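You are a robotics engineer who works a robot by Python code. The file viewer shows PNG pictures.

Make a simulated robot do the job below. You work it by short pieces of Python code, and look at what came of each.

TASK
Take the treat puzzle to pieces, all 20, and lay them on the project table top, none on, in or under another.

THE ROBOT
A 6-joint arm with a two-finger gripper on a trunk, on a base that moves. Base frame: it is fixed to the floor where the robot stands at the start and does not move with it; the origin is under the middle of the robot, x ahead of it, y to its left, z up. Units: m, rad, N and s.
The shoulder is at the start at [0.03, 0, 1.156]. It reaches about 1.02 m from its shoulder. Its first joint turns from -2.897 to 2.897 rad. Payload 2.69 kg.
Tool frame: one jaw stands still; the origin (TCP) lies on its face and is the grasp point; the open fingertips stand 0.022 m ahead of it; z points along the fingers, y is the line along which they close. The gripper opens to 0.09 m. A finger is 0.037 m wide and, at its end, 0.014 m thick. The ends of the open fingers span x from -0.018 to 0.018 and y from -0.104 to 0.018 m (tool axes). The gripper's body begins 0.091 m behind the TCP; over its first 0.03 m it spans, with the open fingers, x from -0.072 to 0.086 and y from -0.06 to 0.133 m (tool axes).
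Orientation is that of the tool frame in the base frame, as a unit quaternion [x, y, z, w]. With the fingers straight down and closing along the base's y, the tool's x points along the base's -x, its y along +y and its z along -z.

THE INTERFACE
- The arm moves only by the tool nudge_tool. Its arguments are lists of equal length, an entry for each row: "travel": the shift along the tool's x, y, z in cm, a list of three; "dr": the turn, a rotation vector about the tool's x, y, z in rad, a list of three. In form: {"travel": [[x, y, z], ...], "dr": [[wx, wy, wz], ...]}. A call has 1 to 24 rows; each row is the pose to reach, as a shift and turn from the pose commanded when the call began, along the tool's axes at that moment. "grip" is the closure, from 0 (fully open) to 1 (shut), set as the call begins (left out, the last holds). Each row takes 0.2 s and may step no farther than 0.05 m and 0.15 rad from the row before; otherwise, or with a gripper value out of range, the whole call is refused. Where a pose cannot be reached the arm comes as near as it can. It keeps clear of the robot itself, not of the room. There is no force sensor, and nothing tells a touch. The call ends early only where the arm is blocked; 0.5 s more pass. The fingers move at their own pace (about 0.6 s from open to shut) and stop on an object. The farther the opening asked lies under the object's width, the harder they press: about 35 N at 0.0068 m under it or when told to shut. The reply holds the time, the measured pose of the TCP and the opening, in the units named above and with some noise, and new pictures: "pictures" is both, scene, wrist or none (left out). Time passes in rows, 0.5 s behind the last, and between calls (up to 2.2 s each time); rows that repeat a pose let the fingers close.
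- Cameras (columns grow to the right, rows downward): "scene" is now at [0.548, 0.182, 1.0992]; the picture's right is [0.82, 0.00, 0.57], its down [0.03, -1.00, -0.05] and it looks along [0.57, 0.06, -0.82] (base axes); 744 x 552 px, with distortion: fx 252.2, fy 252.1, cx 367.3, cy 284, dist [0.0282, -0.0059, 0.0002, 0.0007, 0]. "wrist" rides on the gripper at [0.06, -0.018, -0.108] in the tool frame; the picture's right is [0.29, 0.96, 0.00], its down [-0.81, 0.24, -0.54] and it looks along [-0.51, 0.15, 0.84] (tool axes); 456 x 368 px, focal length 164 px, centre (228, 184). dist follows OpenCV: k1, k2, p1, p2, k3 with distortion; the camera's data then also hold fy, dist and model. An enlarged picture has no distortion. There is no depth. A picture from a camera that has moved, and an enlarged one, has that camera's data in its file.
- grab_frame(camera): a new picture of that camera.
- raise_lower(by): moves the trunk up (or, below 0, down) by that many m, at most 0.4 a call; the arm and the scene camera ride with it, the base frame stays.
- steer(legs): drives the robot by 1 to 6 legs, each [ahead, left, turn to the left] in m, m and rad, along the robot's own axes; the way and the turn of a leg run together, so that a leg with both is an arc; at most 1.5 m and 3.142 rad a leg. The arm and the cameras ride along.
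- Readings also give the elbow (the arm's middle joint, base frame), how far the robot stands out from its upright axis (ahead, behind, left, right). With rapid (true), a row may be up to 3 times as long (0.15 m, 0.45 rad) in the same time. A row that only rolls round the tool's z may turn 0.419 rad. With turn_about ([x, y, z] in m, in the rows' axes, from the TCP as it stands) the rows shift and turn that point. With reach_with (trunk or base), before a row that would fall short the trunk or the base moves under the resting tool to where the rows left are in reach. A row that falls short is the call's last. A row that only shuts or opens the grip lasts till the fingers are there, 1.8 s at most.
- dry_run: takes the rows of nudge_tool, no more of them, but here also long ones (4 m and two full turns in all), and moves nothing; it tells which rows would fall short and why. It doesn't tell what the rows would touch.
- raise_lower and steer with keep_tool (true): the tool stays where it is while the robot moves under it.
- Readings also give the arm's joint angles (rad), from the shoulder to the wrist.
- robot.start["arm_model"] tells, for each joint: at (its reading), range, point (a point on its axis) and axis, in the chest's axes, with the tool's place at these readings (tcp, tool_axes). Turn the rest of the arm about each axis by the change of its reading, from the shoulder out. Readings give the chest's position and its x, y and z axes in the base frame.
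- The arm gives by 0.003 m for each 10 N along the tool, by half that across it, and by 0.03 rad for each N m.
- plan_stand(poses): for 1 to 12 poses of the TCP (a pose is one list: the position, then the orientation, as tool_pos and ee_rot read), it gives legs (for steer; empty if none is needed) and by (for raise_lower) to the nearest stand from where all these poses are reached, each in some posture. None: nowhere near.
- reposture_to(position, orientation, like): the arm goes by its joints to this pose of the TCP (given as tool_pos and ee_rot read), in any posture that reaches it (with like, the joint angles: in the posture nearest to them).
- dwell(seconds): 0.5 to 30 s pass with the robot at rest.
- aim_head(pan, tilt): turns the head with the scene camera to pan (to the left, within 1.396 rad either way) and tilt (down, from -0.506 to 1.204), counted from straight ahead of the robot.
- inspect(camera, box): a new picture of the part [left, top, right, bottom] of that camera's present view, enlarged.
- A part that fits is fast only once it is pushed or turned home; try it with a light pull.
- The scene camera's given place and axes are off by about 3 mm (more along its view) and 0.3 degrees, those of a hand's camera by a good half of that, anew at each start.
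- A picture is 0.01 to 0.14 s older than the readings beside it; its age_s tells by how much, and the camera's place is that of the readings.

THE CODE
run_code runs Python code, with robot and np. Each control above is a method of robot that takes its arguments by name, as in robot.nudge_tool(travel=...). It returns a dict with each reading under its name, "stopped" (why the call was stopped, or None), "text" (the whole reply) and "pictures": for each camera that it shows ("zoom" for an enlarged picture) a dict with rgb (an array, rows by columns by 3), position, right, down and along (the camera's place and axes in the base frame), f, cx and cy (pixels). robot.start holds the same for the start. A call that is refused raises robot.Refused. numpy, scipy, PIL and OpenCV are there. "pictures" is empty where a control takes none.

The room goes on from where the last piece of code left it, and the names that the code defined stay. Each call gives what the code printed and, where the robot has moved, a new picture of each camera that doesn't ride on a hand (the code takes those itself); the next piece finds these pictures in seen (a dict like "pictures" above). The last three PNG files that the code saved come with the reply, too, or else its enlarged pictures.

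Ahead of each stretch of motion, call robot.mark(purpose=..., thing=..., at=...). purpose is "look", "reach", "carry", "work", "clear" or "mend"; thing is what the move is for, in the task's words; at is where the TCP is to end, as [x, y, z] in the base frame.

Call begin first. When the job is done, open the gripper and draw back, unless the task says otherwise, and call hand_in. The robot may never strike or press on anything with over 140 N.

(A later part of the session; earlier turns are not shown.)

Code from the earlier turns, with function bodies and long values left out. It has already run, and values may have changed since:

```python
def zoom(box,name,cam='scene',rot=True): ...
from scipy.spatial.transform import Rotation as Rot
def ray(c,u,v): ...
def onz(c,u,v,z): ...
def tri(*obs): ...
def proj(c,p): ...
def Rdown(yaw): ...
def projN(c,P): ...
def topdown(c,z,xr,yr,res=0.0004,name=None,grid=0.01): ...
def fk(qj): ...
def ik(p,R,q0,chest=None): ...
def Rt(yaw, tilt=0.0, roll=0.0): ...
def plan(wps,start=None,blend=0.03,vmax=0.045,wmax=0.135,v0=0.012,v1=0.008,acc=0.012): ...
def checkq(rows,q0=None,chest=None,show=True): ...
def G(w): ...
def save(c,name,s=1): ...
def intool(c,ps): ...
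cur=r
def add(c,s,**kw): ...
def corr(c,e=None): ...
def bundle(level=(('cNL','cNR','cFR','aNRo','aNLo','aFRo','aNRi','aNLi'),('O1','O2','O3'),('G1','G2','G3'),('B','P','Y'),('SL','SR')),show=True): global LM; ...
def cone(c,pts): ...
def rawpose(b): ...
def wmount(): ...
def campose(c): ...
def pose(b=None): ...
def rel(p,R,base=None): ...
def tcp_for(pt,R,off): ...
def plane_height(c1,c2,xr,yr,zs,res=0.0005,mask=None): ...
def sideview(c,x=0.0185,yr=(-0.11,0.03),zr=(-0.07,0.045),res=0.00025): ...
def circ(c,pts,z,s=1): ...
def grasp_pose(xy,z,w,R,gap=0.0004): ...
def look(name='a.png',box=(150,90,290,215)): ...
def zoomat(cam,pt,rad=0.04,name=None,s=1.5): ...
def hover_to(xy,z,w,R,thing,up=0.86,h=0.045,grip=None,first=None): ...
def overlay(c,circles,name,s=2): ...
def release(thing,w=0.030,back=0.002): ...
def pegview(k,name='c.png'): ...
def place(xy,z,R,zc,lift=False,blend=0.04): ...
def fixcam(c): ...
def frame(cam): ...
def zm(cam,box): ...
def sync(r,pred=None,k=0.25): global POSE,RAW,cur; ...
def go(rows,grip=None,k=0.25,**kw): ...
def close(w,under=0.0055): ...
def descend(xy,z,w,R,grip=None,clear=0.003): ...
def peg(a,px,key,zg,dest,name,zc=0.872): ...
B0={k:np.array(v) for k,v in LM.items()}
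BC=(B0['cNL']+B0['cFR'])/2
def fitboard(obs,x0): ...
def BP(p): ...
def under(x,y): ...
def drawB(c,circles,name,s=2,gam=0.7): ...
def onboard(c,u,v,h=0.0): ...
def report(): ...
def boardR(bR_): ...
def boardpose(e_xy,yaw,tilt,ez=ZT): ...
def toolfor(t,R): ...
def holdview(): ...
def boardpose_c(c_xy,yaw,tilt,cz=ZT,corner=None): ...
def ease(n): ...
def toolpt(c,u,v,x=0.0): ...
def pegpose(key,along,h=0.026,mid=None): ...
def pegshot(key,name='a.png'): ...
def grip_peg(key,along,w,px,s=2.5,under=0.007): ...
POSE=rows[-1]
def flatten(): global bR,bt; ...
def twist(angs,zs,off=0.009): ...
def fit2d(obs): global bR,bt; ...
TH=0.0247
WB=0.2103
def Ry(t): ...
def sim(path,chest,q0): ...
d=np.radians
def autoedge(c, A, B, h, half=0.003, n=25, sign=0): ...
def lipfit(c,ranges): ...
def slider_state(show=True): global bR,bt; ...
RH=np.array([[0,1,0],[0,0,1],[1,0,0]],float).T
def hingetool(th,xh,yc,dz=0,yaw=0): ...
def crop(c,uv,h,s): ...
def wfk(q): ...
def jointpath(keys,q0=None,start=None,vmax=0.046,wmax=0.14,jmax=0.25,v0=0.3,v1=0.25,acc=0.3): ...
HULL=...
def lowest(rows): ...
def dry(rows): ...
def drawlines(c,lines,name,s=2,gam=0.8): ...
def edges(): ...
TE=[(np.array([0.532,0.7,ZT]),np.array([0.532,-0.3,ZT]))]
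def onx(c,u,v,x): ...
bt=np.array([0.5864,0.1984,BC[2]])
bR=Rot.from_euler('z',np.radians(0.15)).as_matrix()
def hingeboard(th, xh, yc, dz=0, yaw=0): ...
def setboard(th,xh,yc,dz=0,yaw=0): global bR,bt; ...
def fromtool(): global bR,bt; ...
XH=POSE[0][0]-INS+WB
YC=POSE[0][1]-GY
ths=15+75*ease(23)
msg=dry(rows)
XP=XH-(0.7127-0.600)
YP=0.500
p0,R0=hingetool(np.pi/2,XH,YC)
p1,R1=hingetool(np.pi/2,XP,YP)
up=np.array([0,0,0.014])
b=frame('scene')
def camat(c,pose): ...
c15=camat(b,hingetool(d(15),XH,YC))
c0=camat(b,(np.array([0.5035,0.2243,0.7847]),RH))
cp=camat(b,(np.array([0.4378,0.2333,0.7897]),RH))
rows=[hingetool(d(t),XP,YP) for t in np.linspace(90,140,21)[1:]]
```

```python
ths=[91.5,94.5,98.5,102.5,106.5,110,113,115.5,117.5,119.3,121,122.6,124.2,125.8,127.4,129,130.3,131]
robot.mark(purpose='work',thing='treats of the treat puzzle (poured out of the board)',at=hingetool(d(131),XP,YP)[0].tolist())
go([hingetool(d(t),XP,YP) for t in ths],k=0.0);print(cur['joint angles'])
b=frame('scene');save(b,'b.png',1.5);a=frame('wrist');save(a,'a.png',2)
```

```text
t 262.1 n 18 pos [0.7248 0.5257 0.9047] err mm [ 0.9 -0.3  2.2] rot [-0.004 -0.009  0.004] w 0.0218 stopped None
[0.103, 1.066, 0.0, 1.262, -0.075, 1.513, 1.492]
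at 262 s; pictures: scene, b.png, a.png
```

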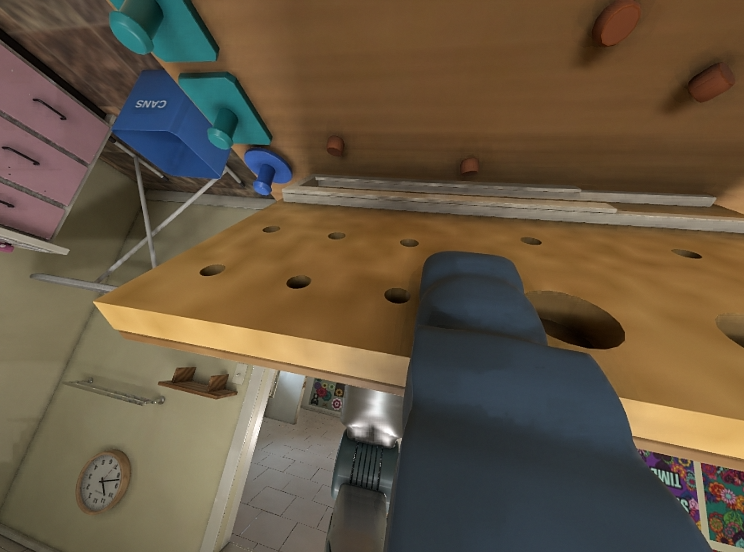

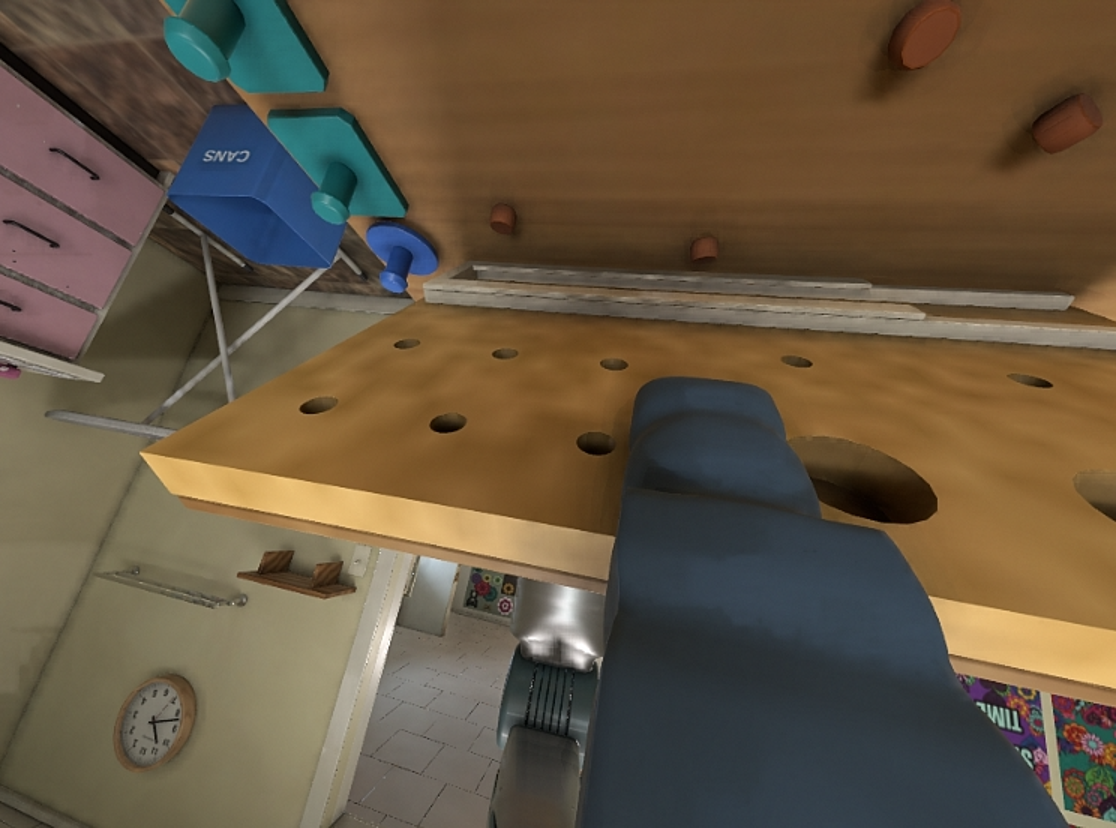

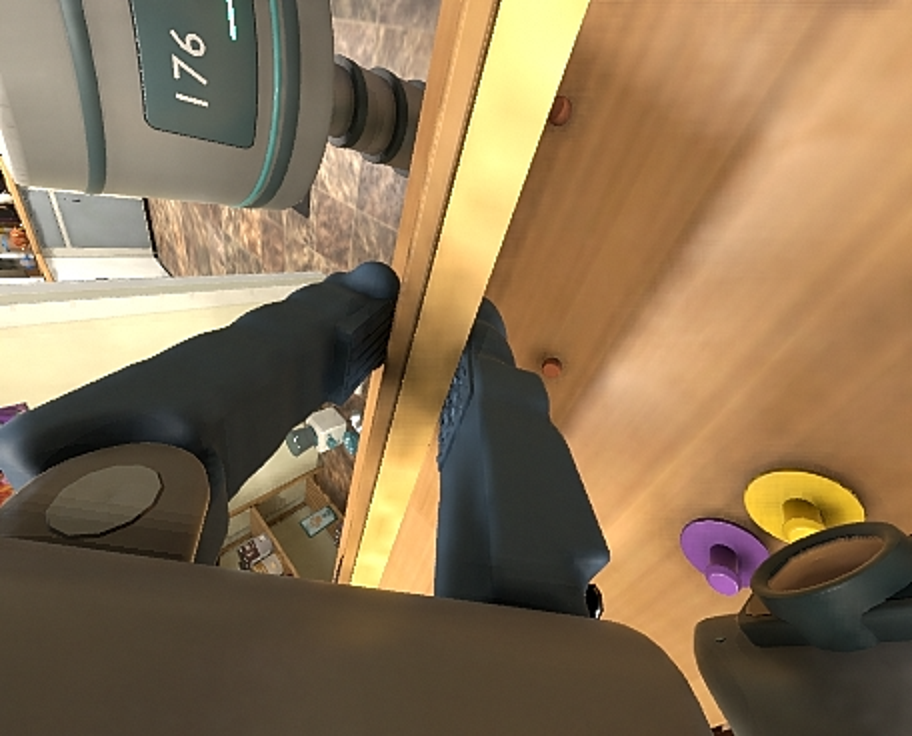

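```python
for u,v in [(503,218),(705,249),(925,35),(1067,123)]: print(onz(corr(b),u/1.5,v/1.5,0.767).round(3))
for u,v in [(560,110),(552,368)]: print('w',onz(corr(a),u/2,v/2,0.766).round(3))
for pt in ([0.73,0.368,0.765],[0.70,0.33,0.765],[0.78,0.36,0.765]): print(pt,proj(corr(a),pt)*2,proj(corr(b),pt)*1.5)
a2=frame('wrist');b2=frame('scene')
print(np.abs(a2['rgb'].astype(int)-a['rgb']).mean(),np.abs(b2['rgb'].astype(int)-b['rgb']).mean())
z=zm('wrist',(160,150,330,287));save(z,'a.png',2)
```

```text
[0.66  0.63  0.767]
[0.643 0.522 0.767]
[0.73  0.482 0.767]
[0.704 0.426 0.767]
w [0.654 0.628 0.766]
w [0.726 0.478 0.766]
[0.73, 0.368, 0.765] [503.8425 464.7402] [1386.4776   52.0078]
[0.7, 0.33, 0.765] [467.5129 469.4883] [1404.2642  149.2389]
[0.78, 0.36, 0.765] [545.2861 508.5644] [-13079.6197   7334.4162]
1.2914441901856089 0.8105626006441223
at 262 s; pictures: a.png
```

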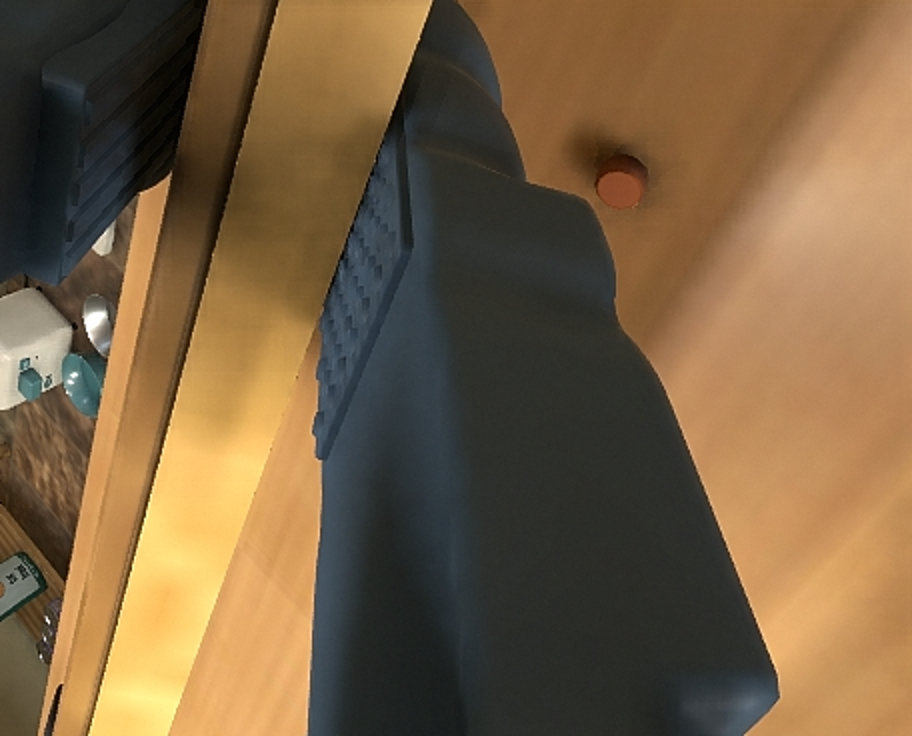

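```python
ths=131-41*ease(11)
robot.mark(purpose='work',thing='board of the treat puzzle (stood up again)',at=hingetool(np.pi/2,XP,YP)[0].tolist())
go([hingetool(d(t),XP,YP) for t in ths],k=0.0)
b=frame('scene');save(b,'b.png',1.5);a=frame('wrist');save(a,'a.png',2)
```

```text
t 265.4 n 11 pos [0.6012 0.5253 0.949 ] err mm [ 1.2 -0.7  0.2] rot [-0.002  0.001  0.003] w 0.0218 stopped None
at 265 s; pictures: scene, b.png, a.png
```

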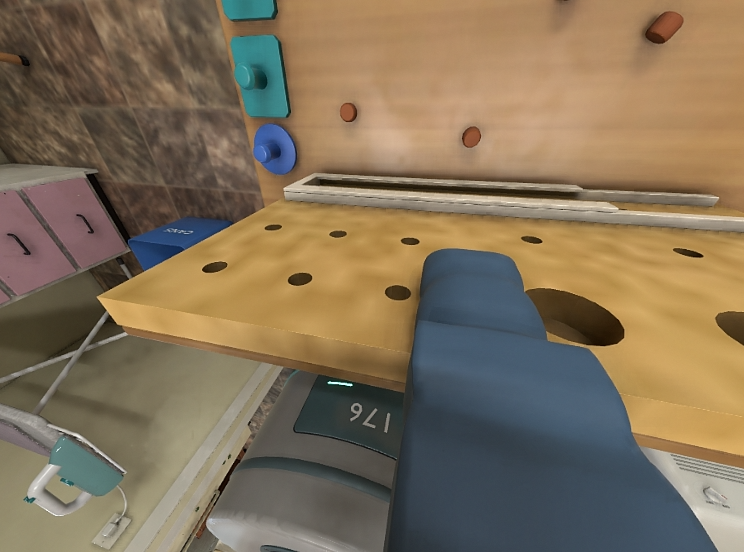

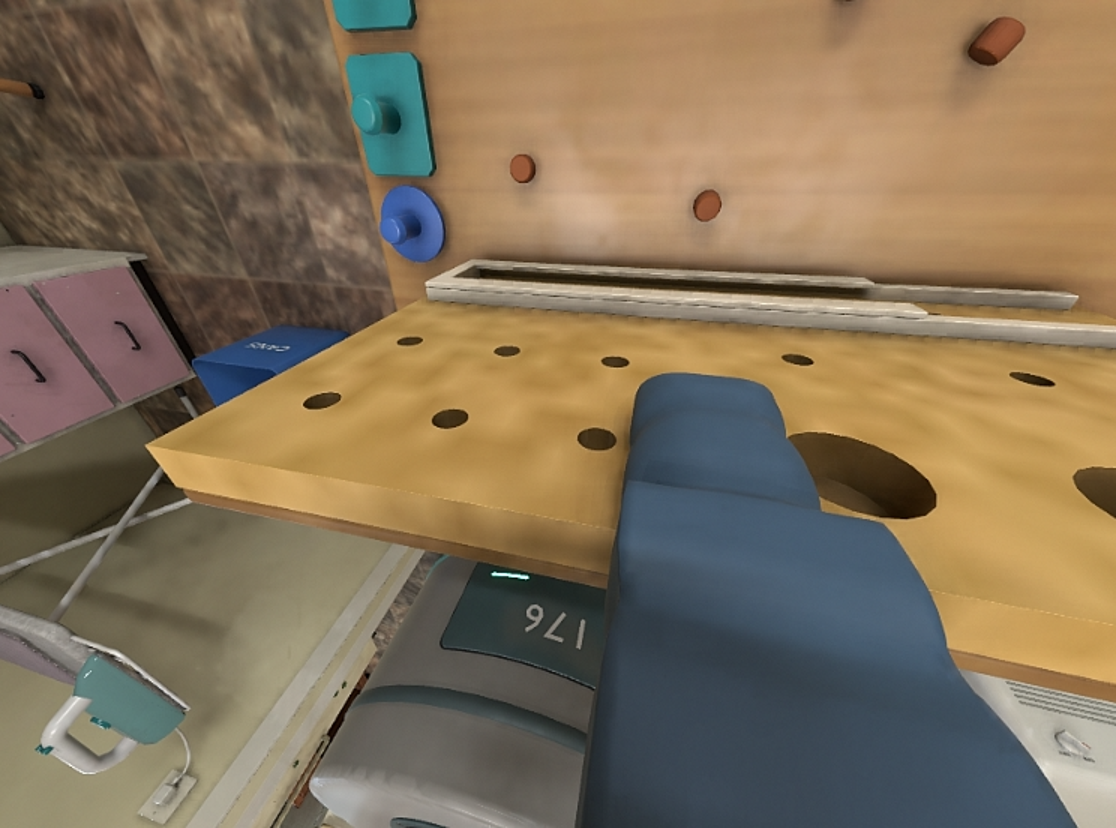

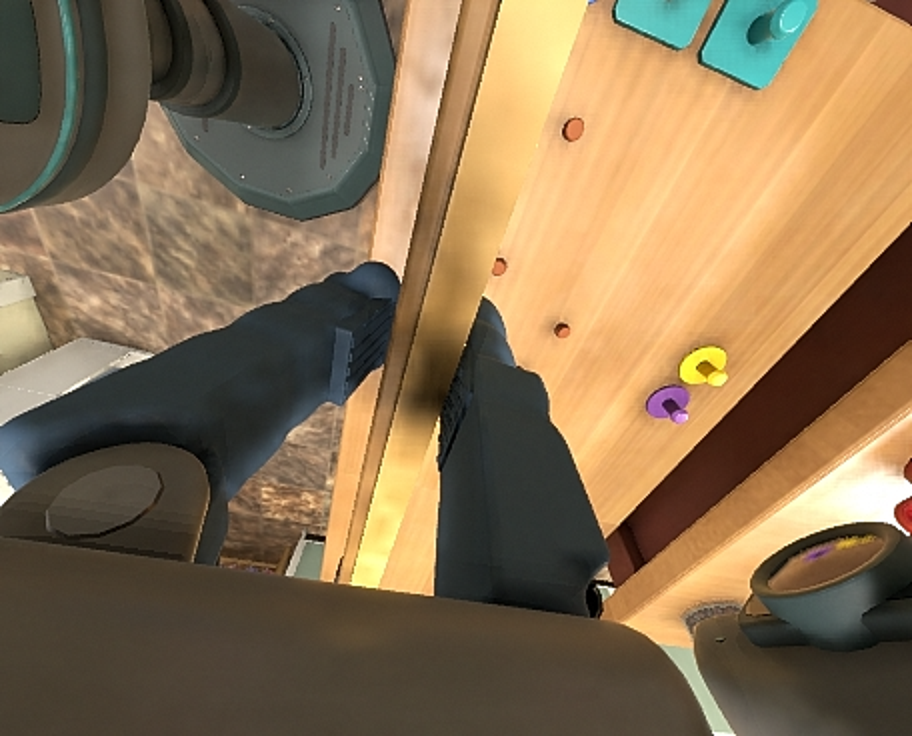

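```python
p0,R0=hingetool(np.pi/2,XP,YP);p1,R1=hingetool(np.pi/2,XP+0.005,0.25);up=np.array([0,0,0.024])
robot.mark(purpose='carry',thing='board of the treat puzzle',at=hingetool(0,XH,0.19)[0].tolist())
rows=plan([(p0+up,R0,0.010),(p1+up,R1,0.028)],blend=[0.008],v0=0.003,v1=0.008,acc=0.005);checkq(rows)
go(rows,k=0.0)
b=frame('scene');save(b,'b.png',1.5);a=frame('wrist');save(a,'a.png',2)
```

```text
n 14 max step 0.059 
 min [ 0.1796  0.3825  0.      1.8998 -0.0015  0.4549  0.89    0.    ] 
 max [ 0.6738  0.5664  0.      2.2629 -0.0004  0.6746  1.3852  0.    ] 
 end [ 0.6738  0.5664  0.      1.8998 -0.0004  0.6746  0.89    0.    ]
t 268.8 n 14 pos [0.604  0.2762 0.9735] err mm [-1.   0.2  0.7] rot [0.    0.004 0.001] w 0.0218 stopped None
at 269 s; pictures: scene, b.png, a.png
```

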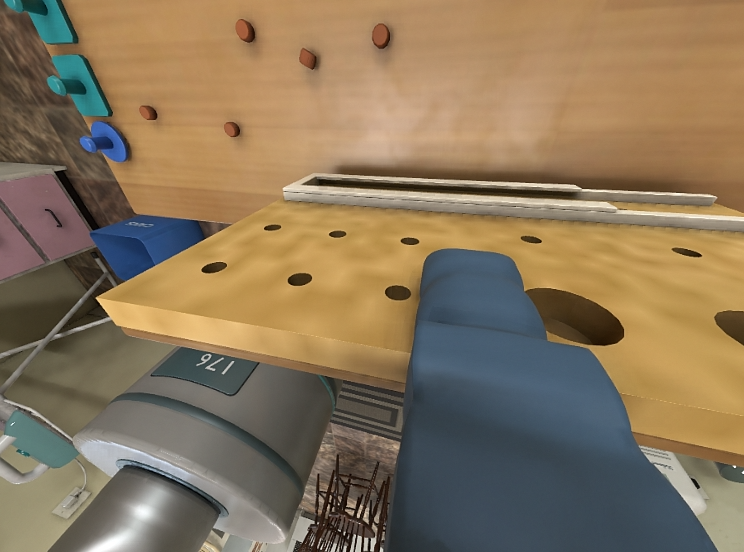

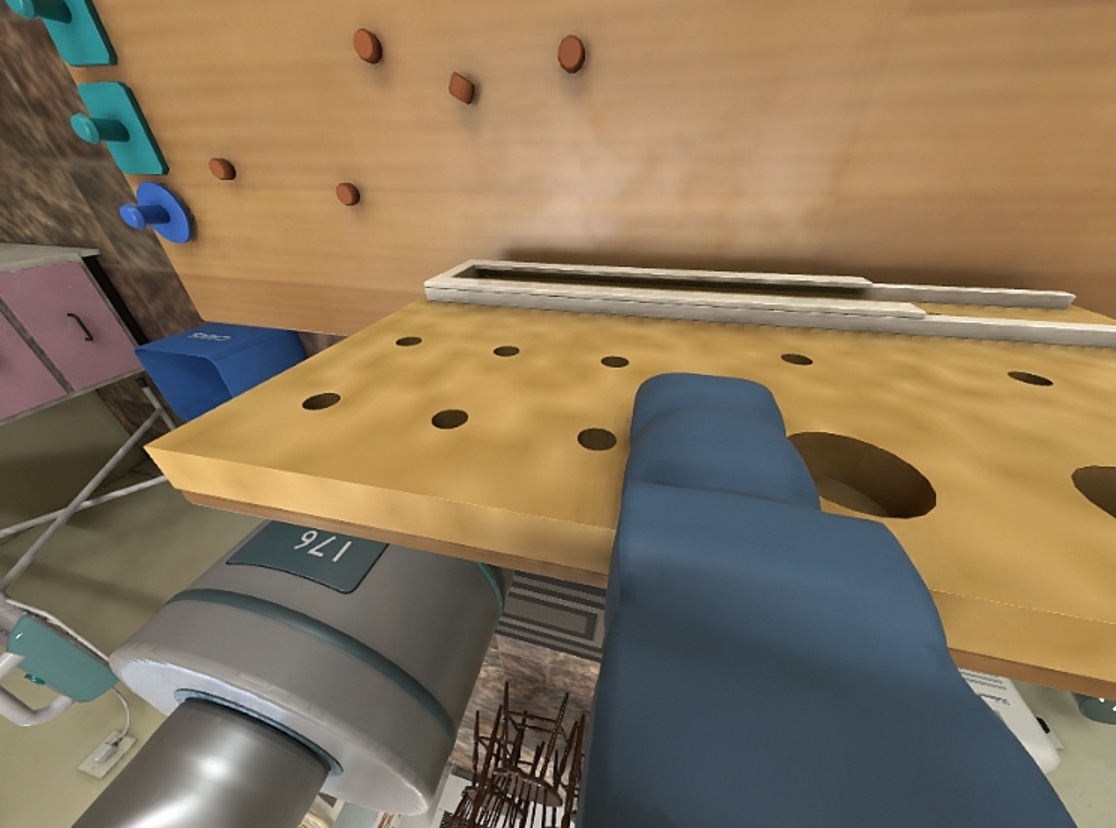

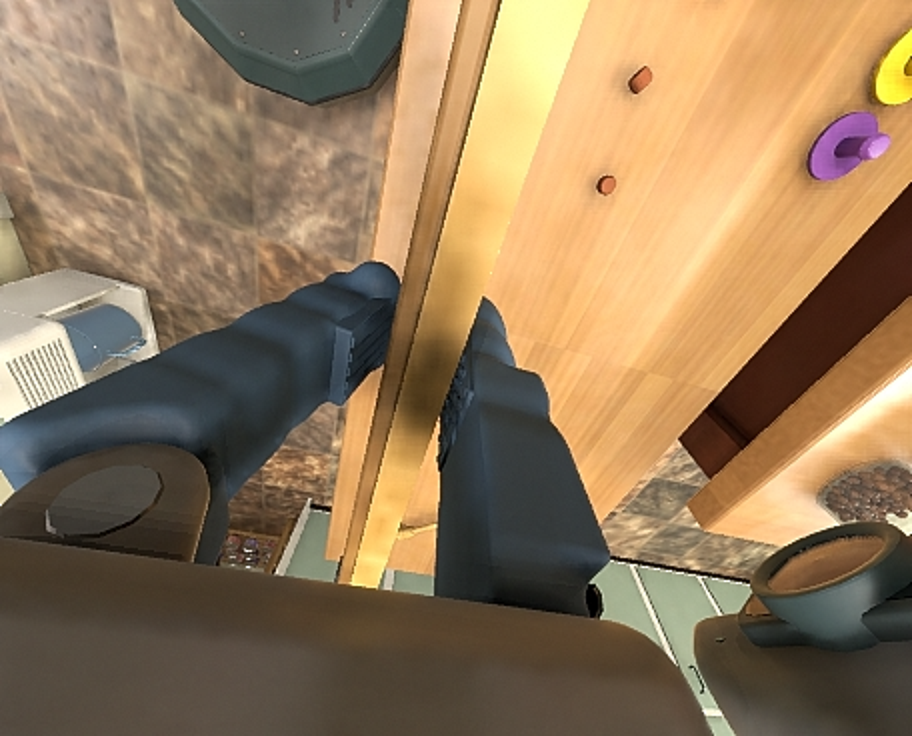

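```python
zt=zoomat('wrist',[0.715,0.358,0.765],0.03,'a.png',2)
print('wrist',onz(corr(a),606/2,185/2,0.766),onz(corr(a),640/2,80/2,0.767))
for u,v in [(571,53),(461,88),(367,46),(348,194),(222,170)]: print(onz(corr(b),u/1.5,v/1.5,0.766).round(4))
print('table edge',[onz(corr(a),u/2,v/2,0.759).round(4) for u,v in [(407,0),(374,255),(327,555)]])
PSI=d(9);Q9=Rot.from_euler('z',PSI).as_matrix()
cen=np.array([0.592,0.160,0]);far=cen+Q9@np.array([WB/2,0,0]);XL,YL=far[:2]
print(XL,YL,hingetool(0,XL,YL,0,PSI)[0],hingetool(np.pi/2,XL,YL,0,PSI)[0])
o,R=hingeboard(np.pi/2,XL,YL,0,PSI);print('standing ends',o+R@[0,0.17,TH],o+R@[-0.009,0.165,TH+0.0096],o+R@[0,-0.17,TH])
p_,R_=hingetool(0,XL,YL,0,PSI);print('bulb corners',[ (p_+R_@np.array([x,-0.034,0.019])).round(4) for x in(-0.0235,0.0235)])
o,R=hingeboard(0,XL,YL,0,PSI);print('feet',[(o+R@[-WB+0.022,s_*0.148,0]).round(4) for s_ in(-1,1)])
path=[hingetool(d(t),XL,YL,0,PSI) for t in np.linspace(90,0,25)];path+=[(path[-1][0]-path[-1][1][:,2]*0.06,path[-1][1])]
Qs=sim(path,np.array(cur['chest position']),cur['joint angles']);print(np.abs(np.diff(Qs,axis=0)).max(0).round(2),Qs[:,5].min(),Qs[[0,12,24,25]].round(2))
```

```text
wrist [0.7141 0.3538 0.766 ] [0.7022 0.4204 0.767 ]
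[0.7189 0.357  0.766 ]
[0.7064 0.4243 0.766 ]
[0.7263 0.4827 0.766 ]
[0.6503 0.5229 0.766 ]
[0.6631 0.6294 0.766 ]
table edge [array([0.5294, 0.4125, 0.759 ]), array([0.5351, 0.238 , 0.759 ]), array([ 0.5387, -0.3215,  0.759 ])]
0.6958554290135787 0.17644908399898027 [0.5053 0.1726 0.7847] [0.712  0.2053 0.9488]
standing ends [0.6895 0.3476 0.76  ] [0.6997 0.3441 0.769 ] [0.7426 0.0117 0.76  ]
bulb corners [array([0.5278, 0.1524, 0.7507]), array([0.5204, 0.1988, 0.7507])]
feet [array([0.533 , 0.0008, 0.76  ]), array([0.4867, 0.2932, 0.76  ])]
[0.13 0.07 0.   0.08 0.17 0.08 0.2  0.  ] 0.5280213833698253 [[ 0.65  0.84  0.    1.42 -0.    0.87  0.76  0.  ]
 [ 1.13  0.79  0.    1.99  1.47  0.75 -1.05  0.  ]
 [ 1.42  1.47  0.    1.61  1.55  1.57 -1.51  0.  ]
 [ 1.55  1.47  0.    1.6   1.43  1.58 -1.5   0.  ]]
at 269 s; pictures: a.png
```

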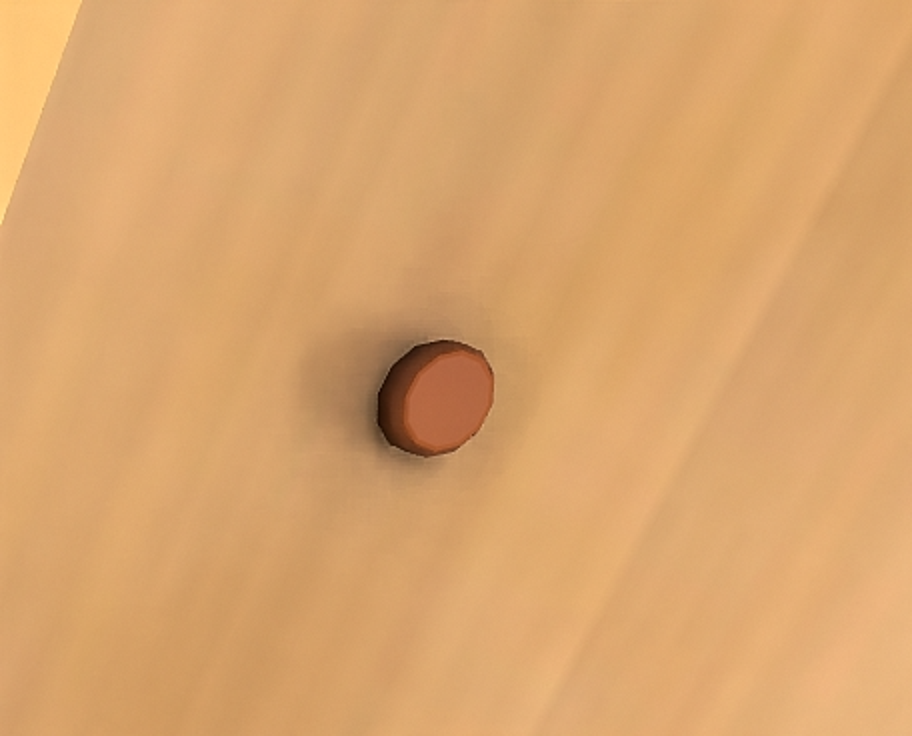

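```python
PSI=d(10.5);Q9=Rot.from_euler('z',PSI).as_matrix()
cen=np.array([0.5905,0.144,0]);far=cen+Q9@np.array([WB/2,0,0]);XL,YL=far[:2]
p_,R_=hingetool(0,XL,YL,0,PSI);print('bulb corners',[ (p_+R_@np.array([x,-0.034,0.019])).round(4) for x in(-0.0235,0.0235)])
o,R=hingeboard(0,XL,YL,0,PSI);print('feet',[(o+R@[-WB+0.022,s_*0.148,0]).round(4) for s_ in(-1,1)])
p1,R1=hingetool(np.pi/2,XL,YL,0,PSI)
robot.mark(purpose='carry',thing='board of the treat puzzle',at=p_.tolist())
rows=plan([(p1+[0,0,0.022],R1,0.022),(p1,R1,0.006)],blend=[0.012],v0=0.005,v1=0.003,acc=0.005);checkq(rows)
go(rows,k=0.0)
b=frame('scene');save(b,'b.png',1.5)
rows=[hingetool(d(t),XL,YL,0,PSI) for t in 90-76*ease(22)];checkq(rows);msg=dry(rows);print(msg)
```

```text
bulb corners [array([0.5265, 0.1347, 0.7507]), array([0.5179, 0.1809, 0.7507])]
feet [array([ 0.5357, -0.0167,  0.76  ]), array([0.4818, 0.2744, 0.76  ])]
n 11 max step 0.086 
 min [ 0.6707  0.5735  0.      1.3944 -0.0024  0.6857  0.7107  0.    ] 
 max [ 0.6712  0.8548  0.      1.8805 -0.0019  0.9138  0.8841  0.    ] 
 end [ 0.6707  0.8548  0.      1.3971 -0.002   0.8878  0.7108  0.    ]
t 271.4 n 11 pos [0.7067 0.1927 0.9487] err mm [-2.5  0.2 -0.1] rot [-0.008 -0.003 -0.001] w 0.0218 stopped None
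n 22 max step 0.217 
 min [ 0.6787  0.712   0.      1.4234  0.0118  0.5629 -1.4205  0.    ] 
 max [1.3978 1.2403 0.     1.9326 1.5204 1.3324 0.6939 0.    ] 
 end [ 1.3978  1.2403  0.      1.7521  1.5174  1.3324 -1.4205  0.    ]
every row is in reach
at 271 s; pictures: scene, b.png
```

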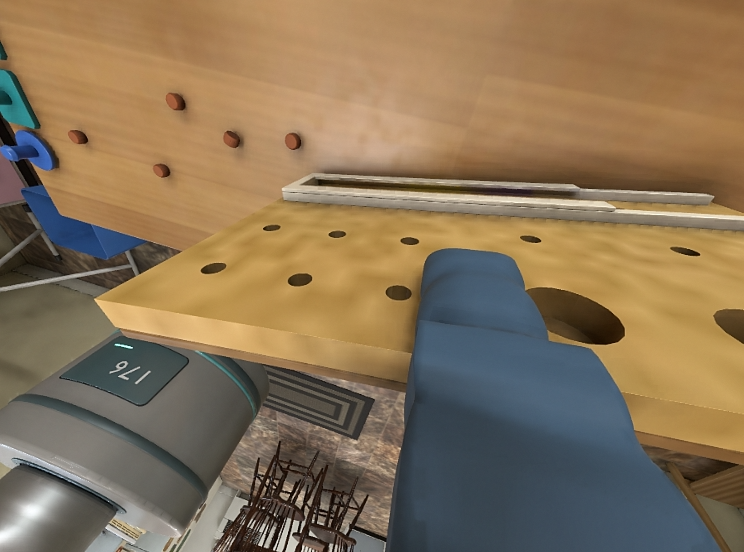

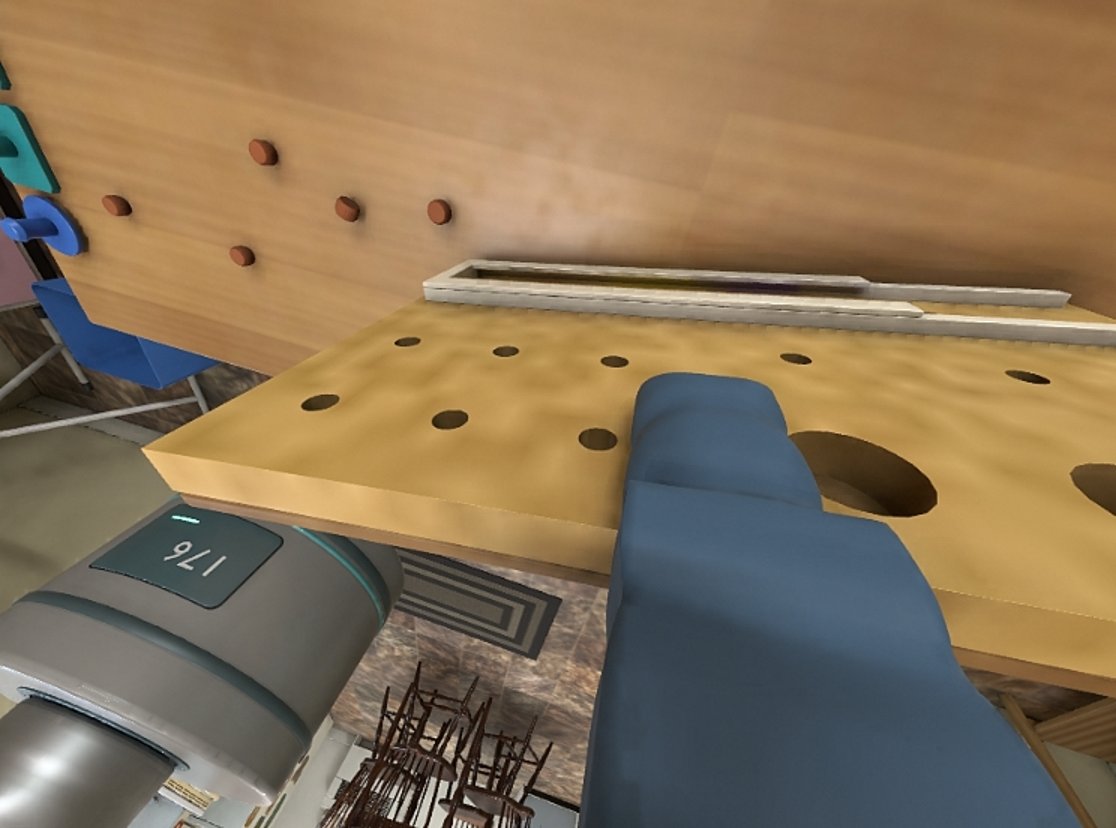

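```python
go(rows,k=0.0);print(cur['joint angles'])
b=frame('scene');drawlines(b,TE,'b.png',1.5,1);a=frame('wrist');drawlines(a,TE,'a.png',2,1);z=zm('wrist',(120,100,230,290));drawlines(z,TE,'c.png',2,0.7)
```

```text
t 276.2 n 22 pos [0.5126 0.1555 0.8279] err mm [-2.  -0.9  1.1] rot [-0.002  0.     0.002] w 0.0218 stopped None
[1.398, 1.237, 0.0, 1.752, 1.515, 1.332, -1.421]
at 276 s; pictures: scene, b.png, a.png, c.png
```

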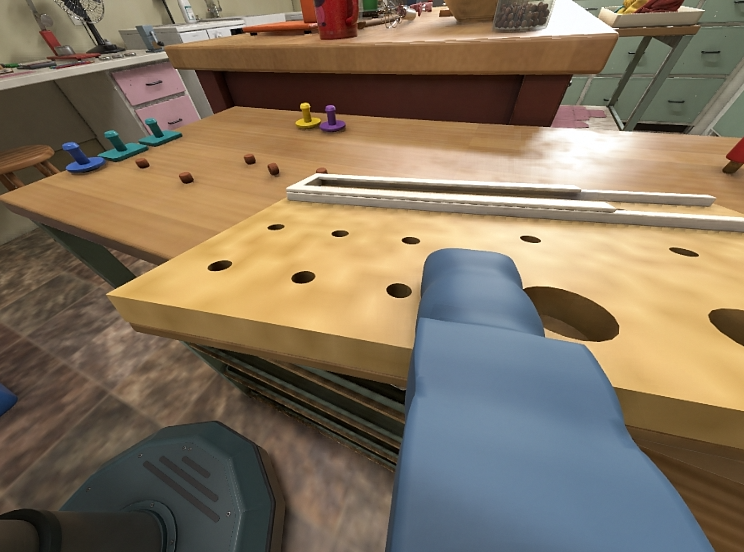

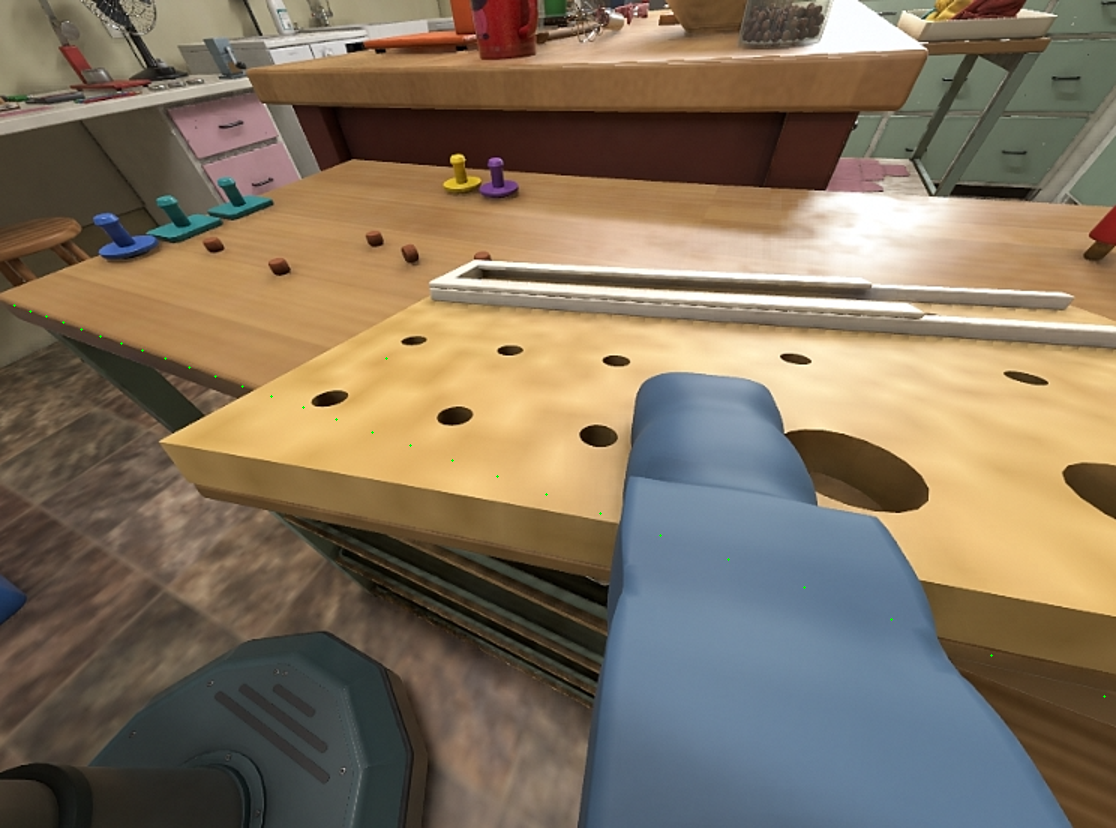

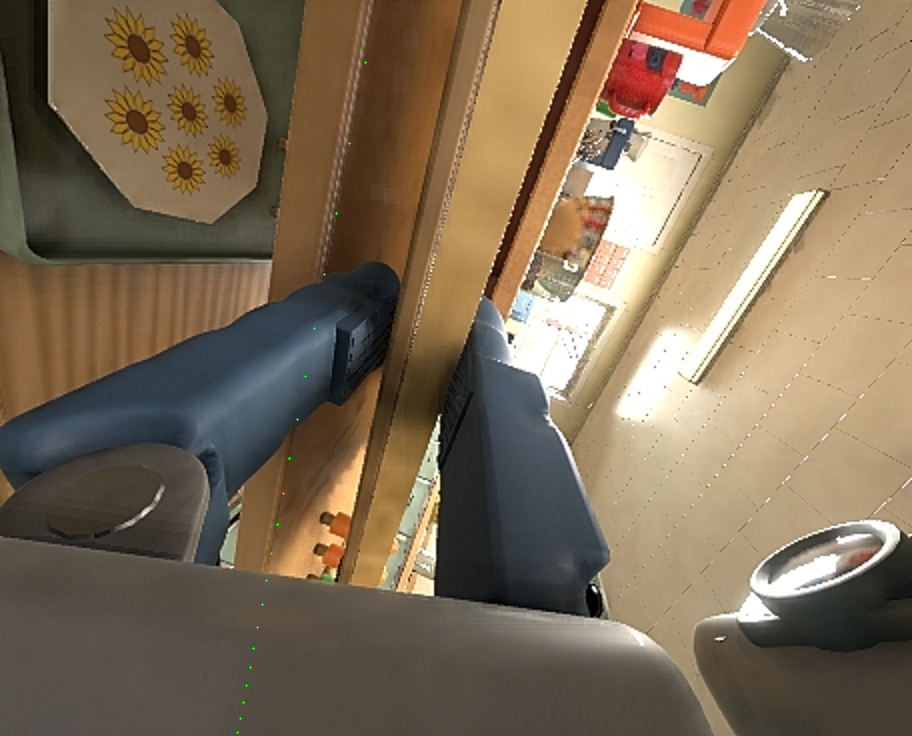

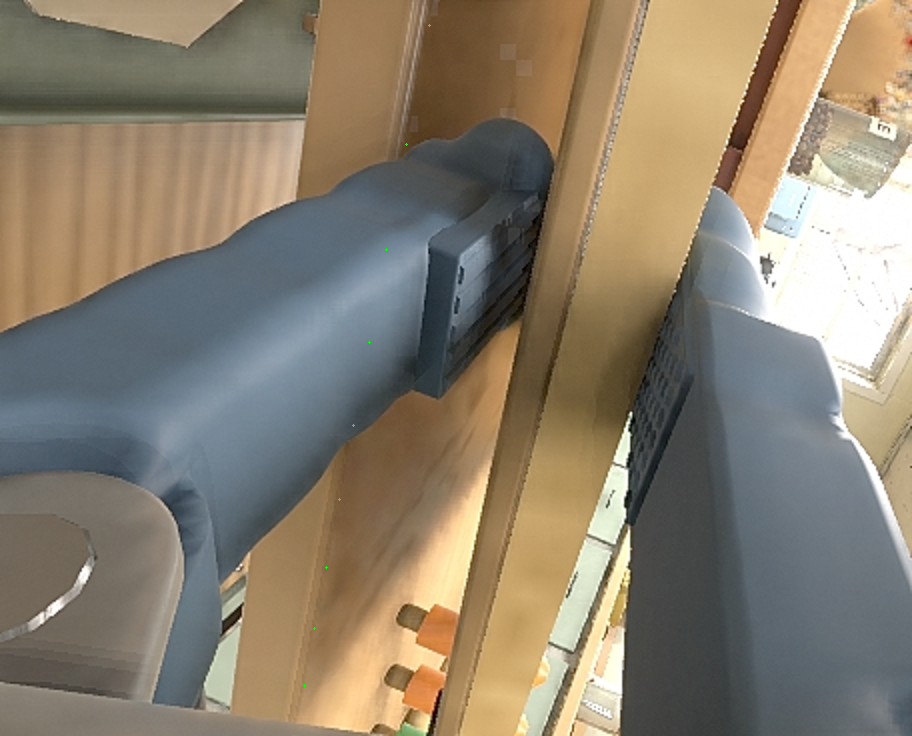

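```python
rows=[hingetool(d(t),XL,YL,0,PSI) for t in (12.5,10,7,4.3,2.2,0.8,0.0)]
go(rows,k=0.0)
z0=zm('wrist',(150,190,230,290));save(z0,'c.png',2)
p,R0=POSE
robot.mark(purpose='clear',thing='board of the treat puzzle',at=(p-R0[:,2]*0.05).tolist())
go([(p,R0),(p+[0,0,0.0015],R0),(p+[0,0,0.003],R0)],grip=G(0.034),k=0.0)
z=zm('wrist',(150,190,230,290));save(z,'a.png',2);b=frame('scene');save(b,'b.png',1.5);zk=look('d.png')
```

```text
t 278.1 n 7 pos [0.5024 0.1542 0.7849] err mm [-1.1 -0.1  0.2] rot [-0.002 -0.     0.002] w 0.0218 stopped None
t 280.0 n 3 pos [0.5029 0.154  0.7886] err mm [-0.6 -0.4  0.9] rot [0.    0.002 0.002] w 0.0337 stopped None
at 280 s; pictures: scene, a.png, b.png, d.png
```

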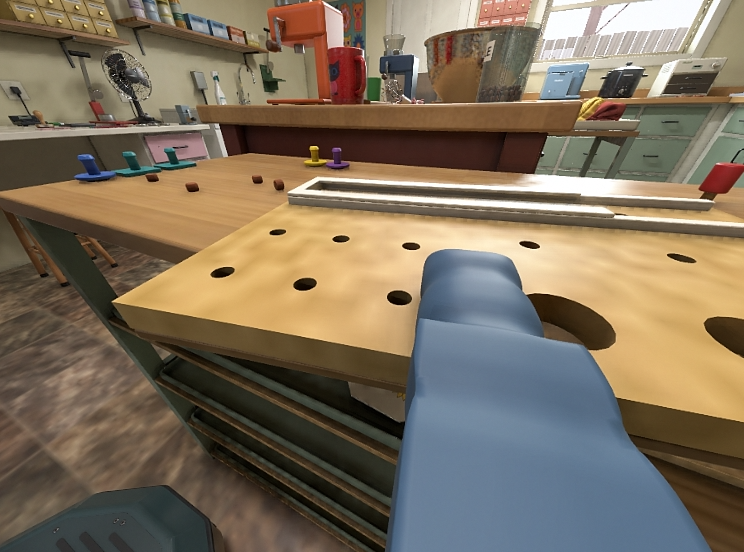

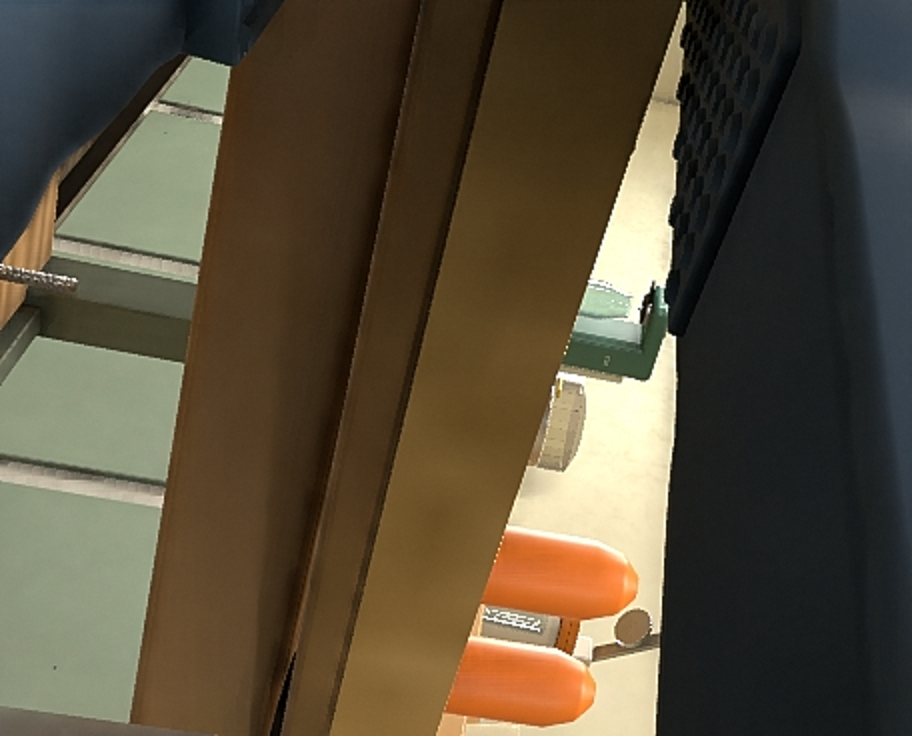

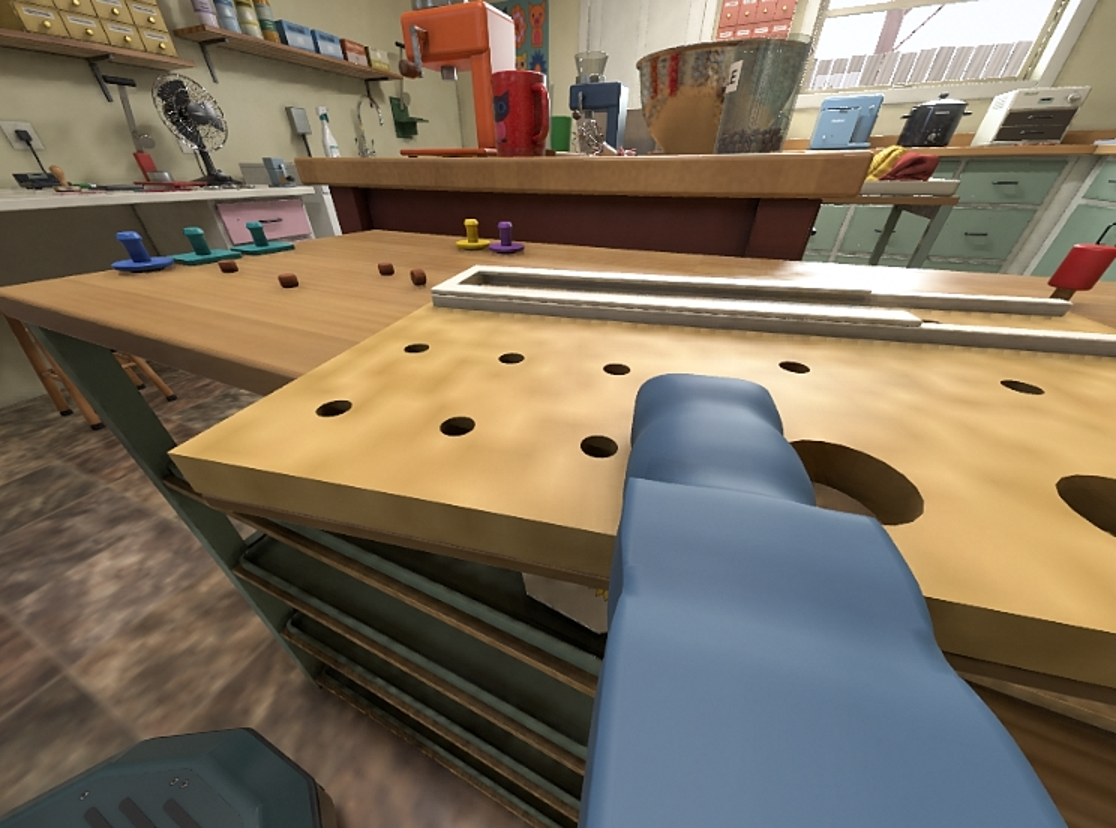

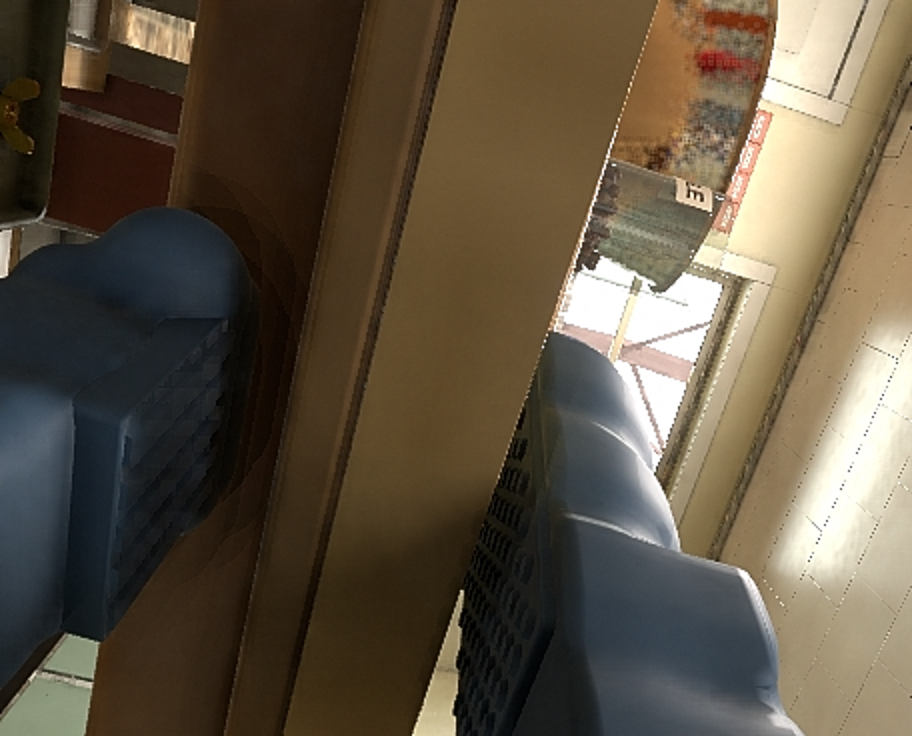

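```python
setboard(0,XL,YL,0,PSI)
keys=dict(cNL=(169,452),hO1=(333,408),hG1=(457,426),hO2=(599,446),hG2=(416,348),hO3=(511,358),hG3=(617,369),hA2=(795,367),hA1=(1022,387))
t6,R6=fitboard([(b,1.5,k_,uv) for k_,uv in keys.items()],np.r_[bt,0,0,PSI]);print(bt,t6,np.degrees(Rot.from_matrix(R6).as_euler('zyx')))
def onface(c,u,v):
    o,d_=ray(corr(c),u,v);n=bR[:,0];P0=bt-n*(WB/2-0.002);return o+d_*((P0-o)@n)/(d_@n)
print([onface(zk,u/2,v/2).round(4).tolist() for u,v in [(657,0),(415,735)]],[onface(z,u/2,v/2).round(4).tolist() for u,v in [(683,0),(440,735)]])
print('held',[onface(z0,u/2,v/2).round(4).tolist() for u,v in [(683,0)]])
save(z0,'c.png',2)
```

```text
res [[-0.4, 0.2], [0.5, -0.2], [-0.0, -0.2], [-0.1, 0.3], [0.1, 0.0], [0.7, 0.0], [-0.2, -0.0], [-0.6, -0.2], [0.2, 0.0]]
[0.5905 0.144  0.7846] [0.5907 0.1448 0.785 ] [10.4956 -0.1916 -0.029 ]
[[0.4736, 0.2086, 0.783], [0.4888, 0.1268, 0.7837]] [[0.4846, 0.1495, 0.7833], [0.51, 0.0121, 0.7843]]
held [[0.4846, 0.1495, 0.7803]]
at 280 s; pictures: c.png
```

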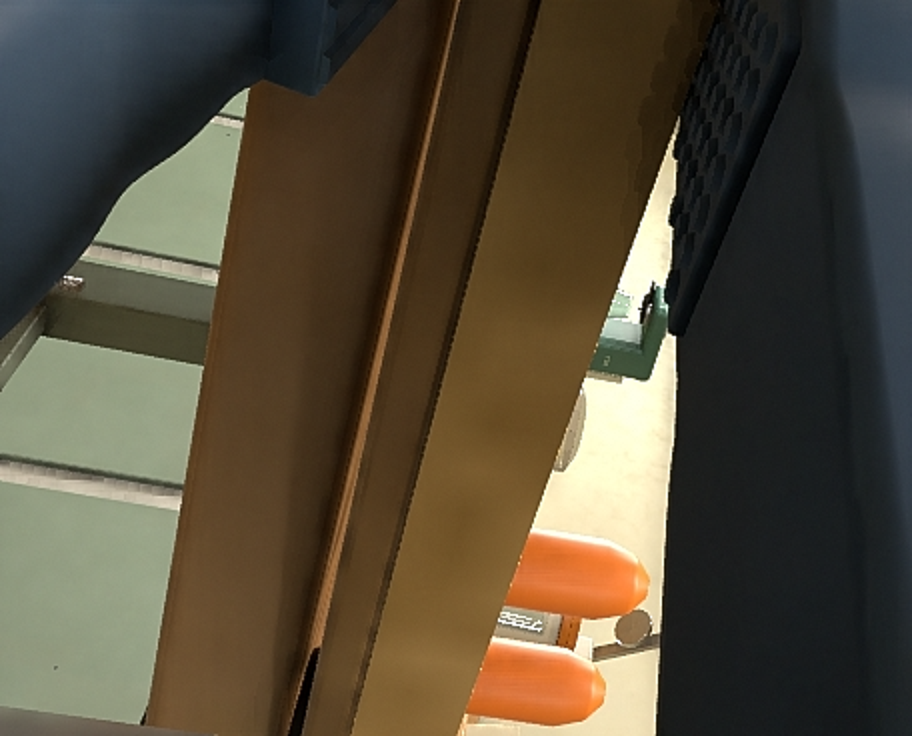

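```python
bt=np.array([0.5907,0.1448,BC[2]]);bR=Rot.from_euler('z',d(10.6)).as_matrix();ax=bR[:,0]
RP=bR@Ry(d(65))@RH;face=bt-ax*WB/2;st=np.r_[(face-ax*0.037)[:2],0.7850]
p,R0=POSE
rows=plan([(p-ax*0.052,R0,0.02),(np.r_[(face-ax*0.046+bR[:,1]*0.012)[:2],0.792],bR@Ry(d(32))@RH),(st,RP)],blend=[0.004,0.006],v0=0.008,v1=0.012)
checkq(rows);print(dry(rows))
FH=np.array([[x,y,z] for x in(-0.0235,0.0235) for y,z in((0.018,0.022),(0,0.022),(-0.045,0.019),(0.025,-0.02),(0.04,-0.05))])
print([round(float((((q+FH@R_.T)-face)@ax).max()),4) for q,R_ in rows]);print([round(float(np.degrees(np.arcsin(-R_[2,2]))),1) for q,R_ in rows])
```

```text
n 13 max step 0.129 
 min [ 1.2717  0.9975  0.      1.5321  1.0355  0.5074 -1.4482  0.    ] 
 max [ 1.5341  1.4776  0.      1.8179  1.4966  1.5834 -0.857   0.    ] 
 end [ 1.2717  0.9975  0.      1.8153  1.0355  0.5074 -0.857   0.    ]
every row is in reach
[0.0297, 0.0102, -0.0072, -0.0098, -0.0113, -0.0135, -0.0155, -0.0158, -0.0147, -0.0131, -0.0121, -0.0116, -0.0114]
[-0.0, -0.0, 0.8, 5.6, 12.5, 20.0, 27.5, 35.1, 42.6, 50.2, 57.1, 62.0, 65.0]
at 280 s; pictures: scene
```

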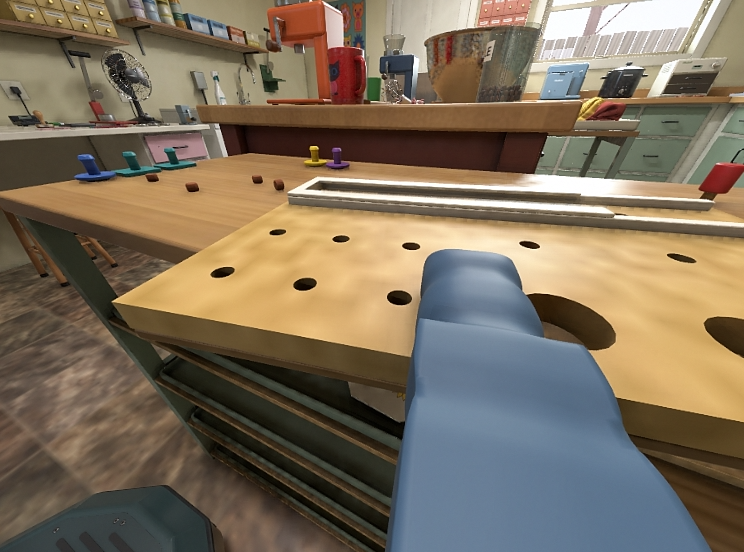

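```python
robot.mark(purpose='reach',thing='board of the treat puzzle (near side, to push it onto the table)',at=(st+ax*0.014).tolist())
go(rows);print(cur['joint angles'])
a=frame('wrist');drawB(a,[(*B0['h'+k],0.005) for k in('G3','O2','G1','O1','O3','G2','A1','A2')]+[(*B0[k],0.016) for k in('wB','wP','wY')]+[(*B0['cNR'],0.001),(*B0['cNL'],0.001)],'a.png',2,1)
b=frame('scene');save(b,'b.png',1.5)
```

```text
t 283.0 n 13 pos [0.4509 0.1181 0.785 ] err mm [-0.1 -0.6 -0. ] rot [-0.005 -0.004 -0.003] w 0.0337 stopped None
[1.279, 0.991, 0.0, 1.827, 1.058, 0.508, -0.887]
at 283 s; pictures: scene, a.png, b.png
```

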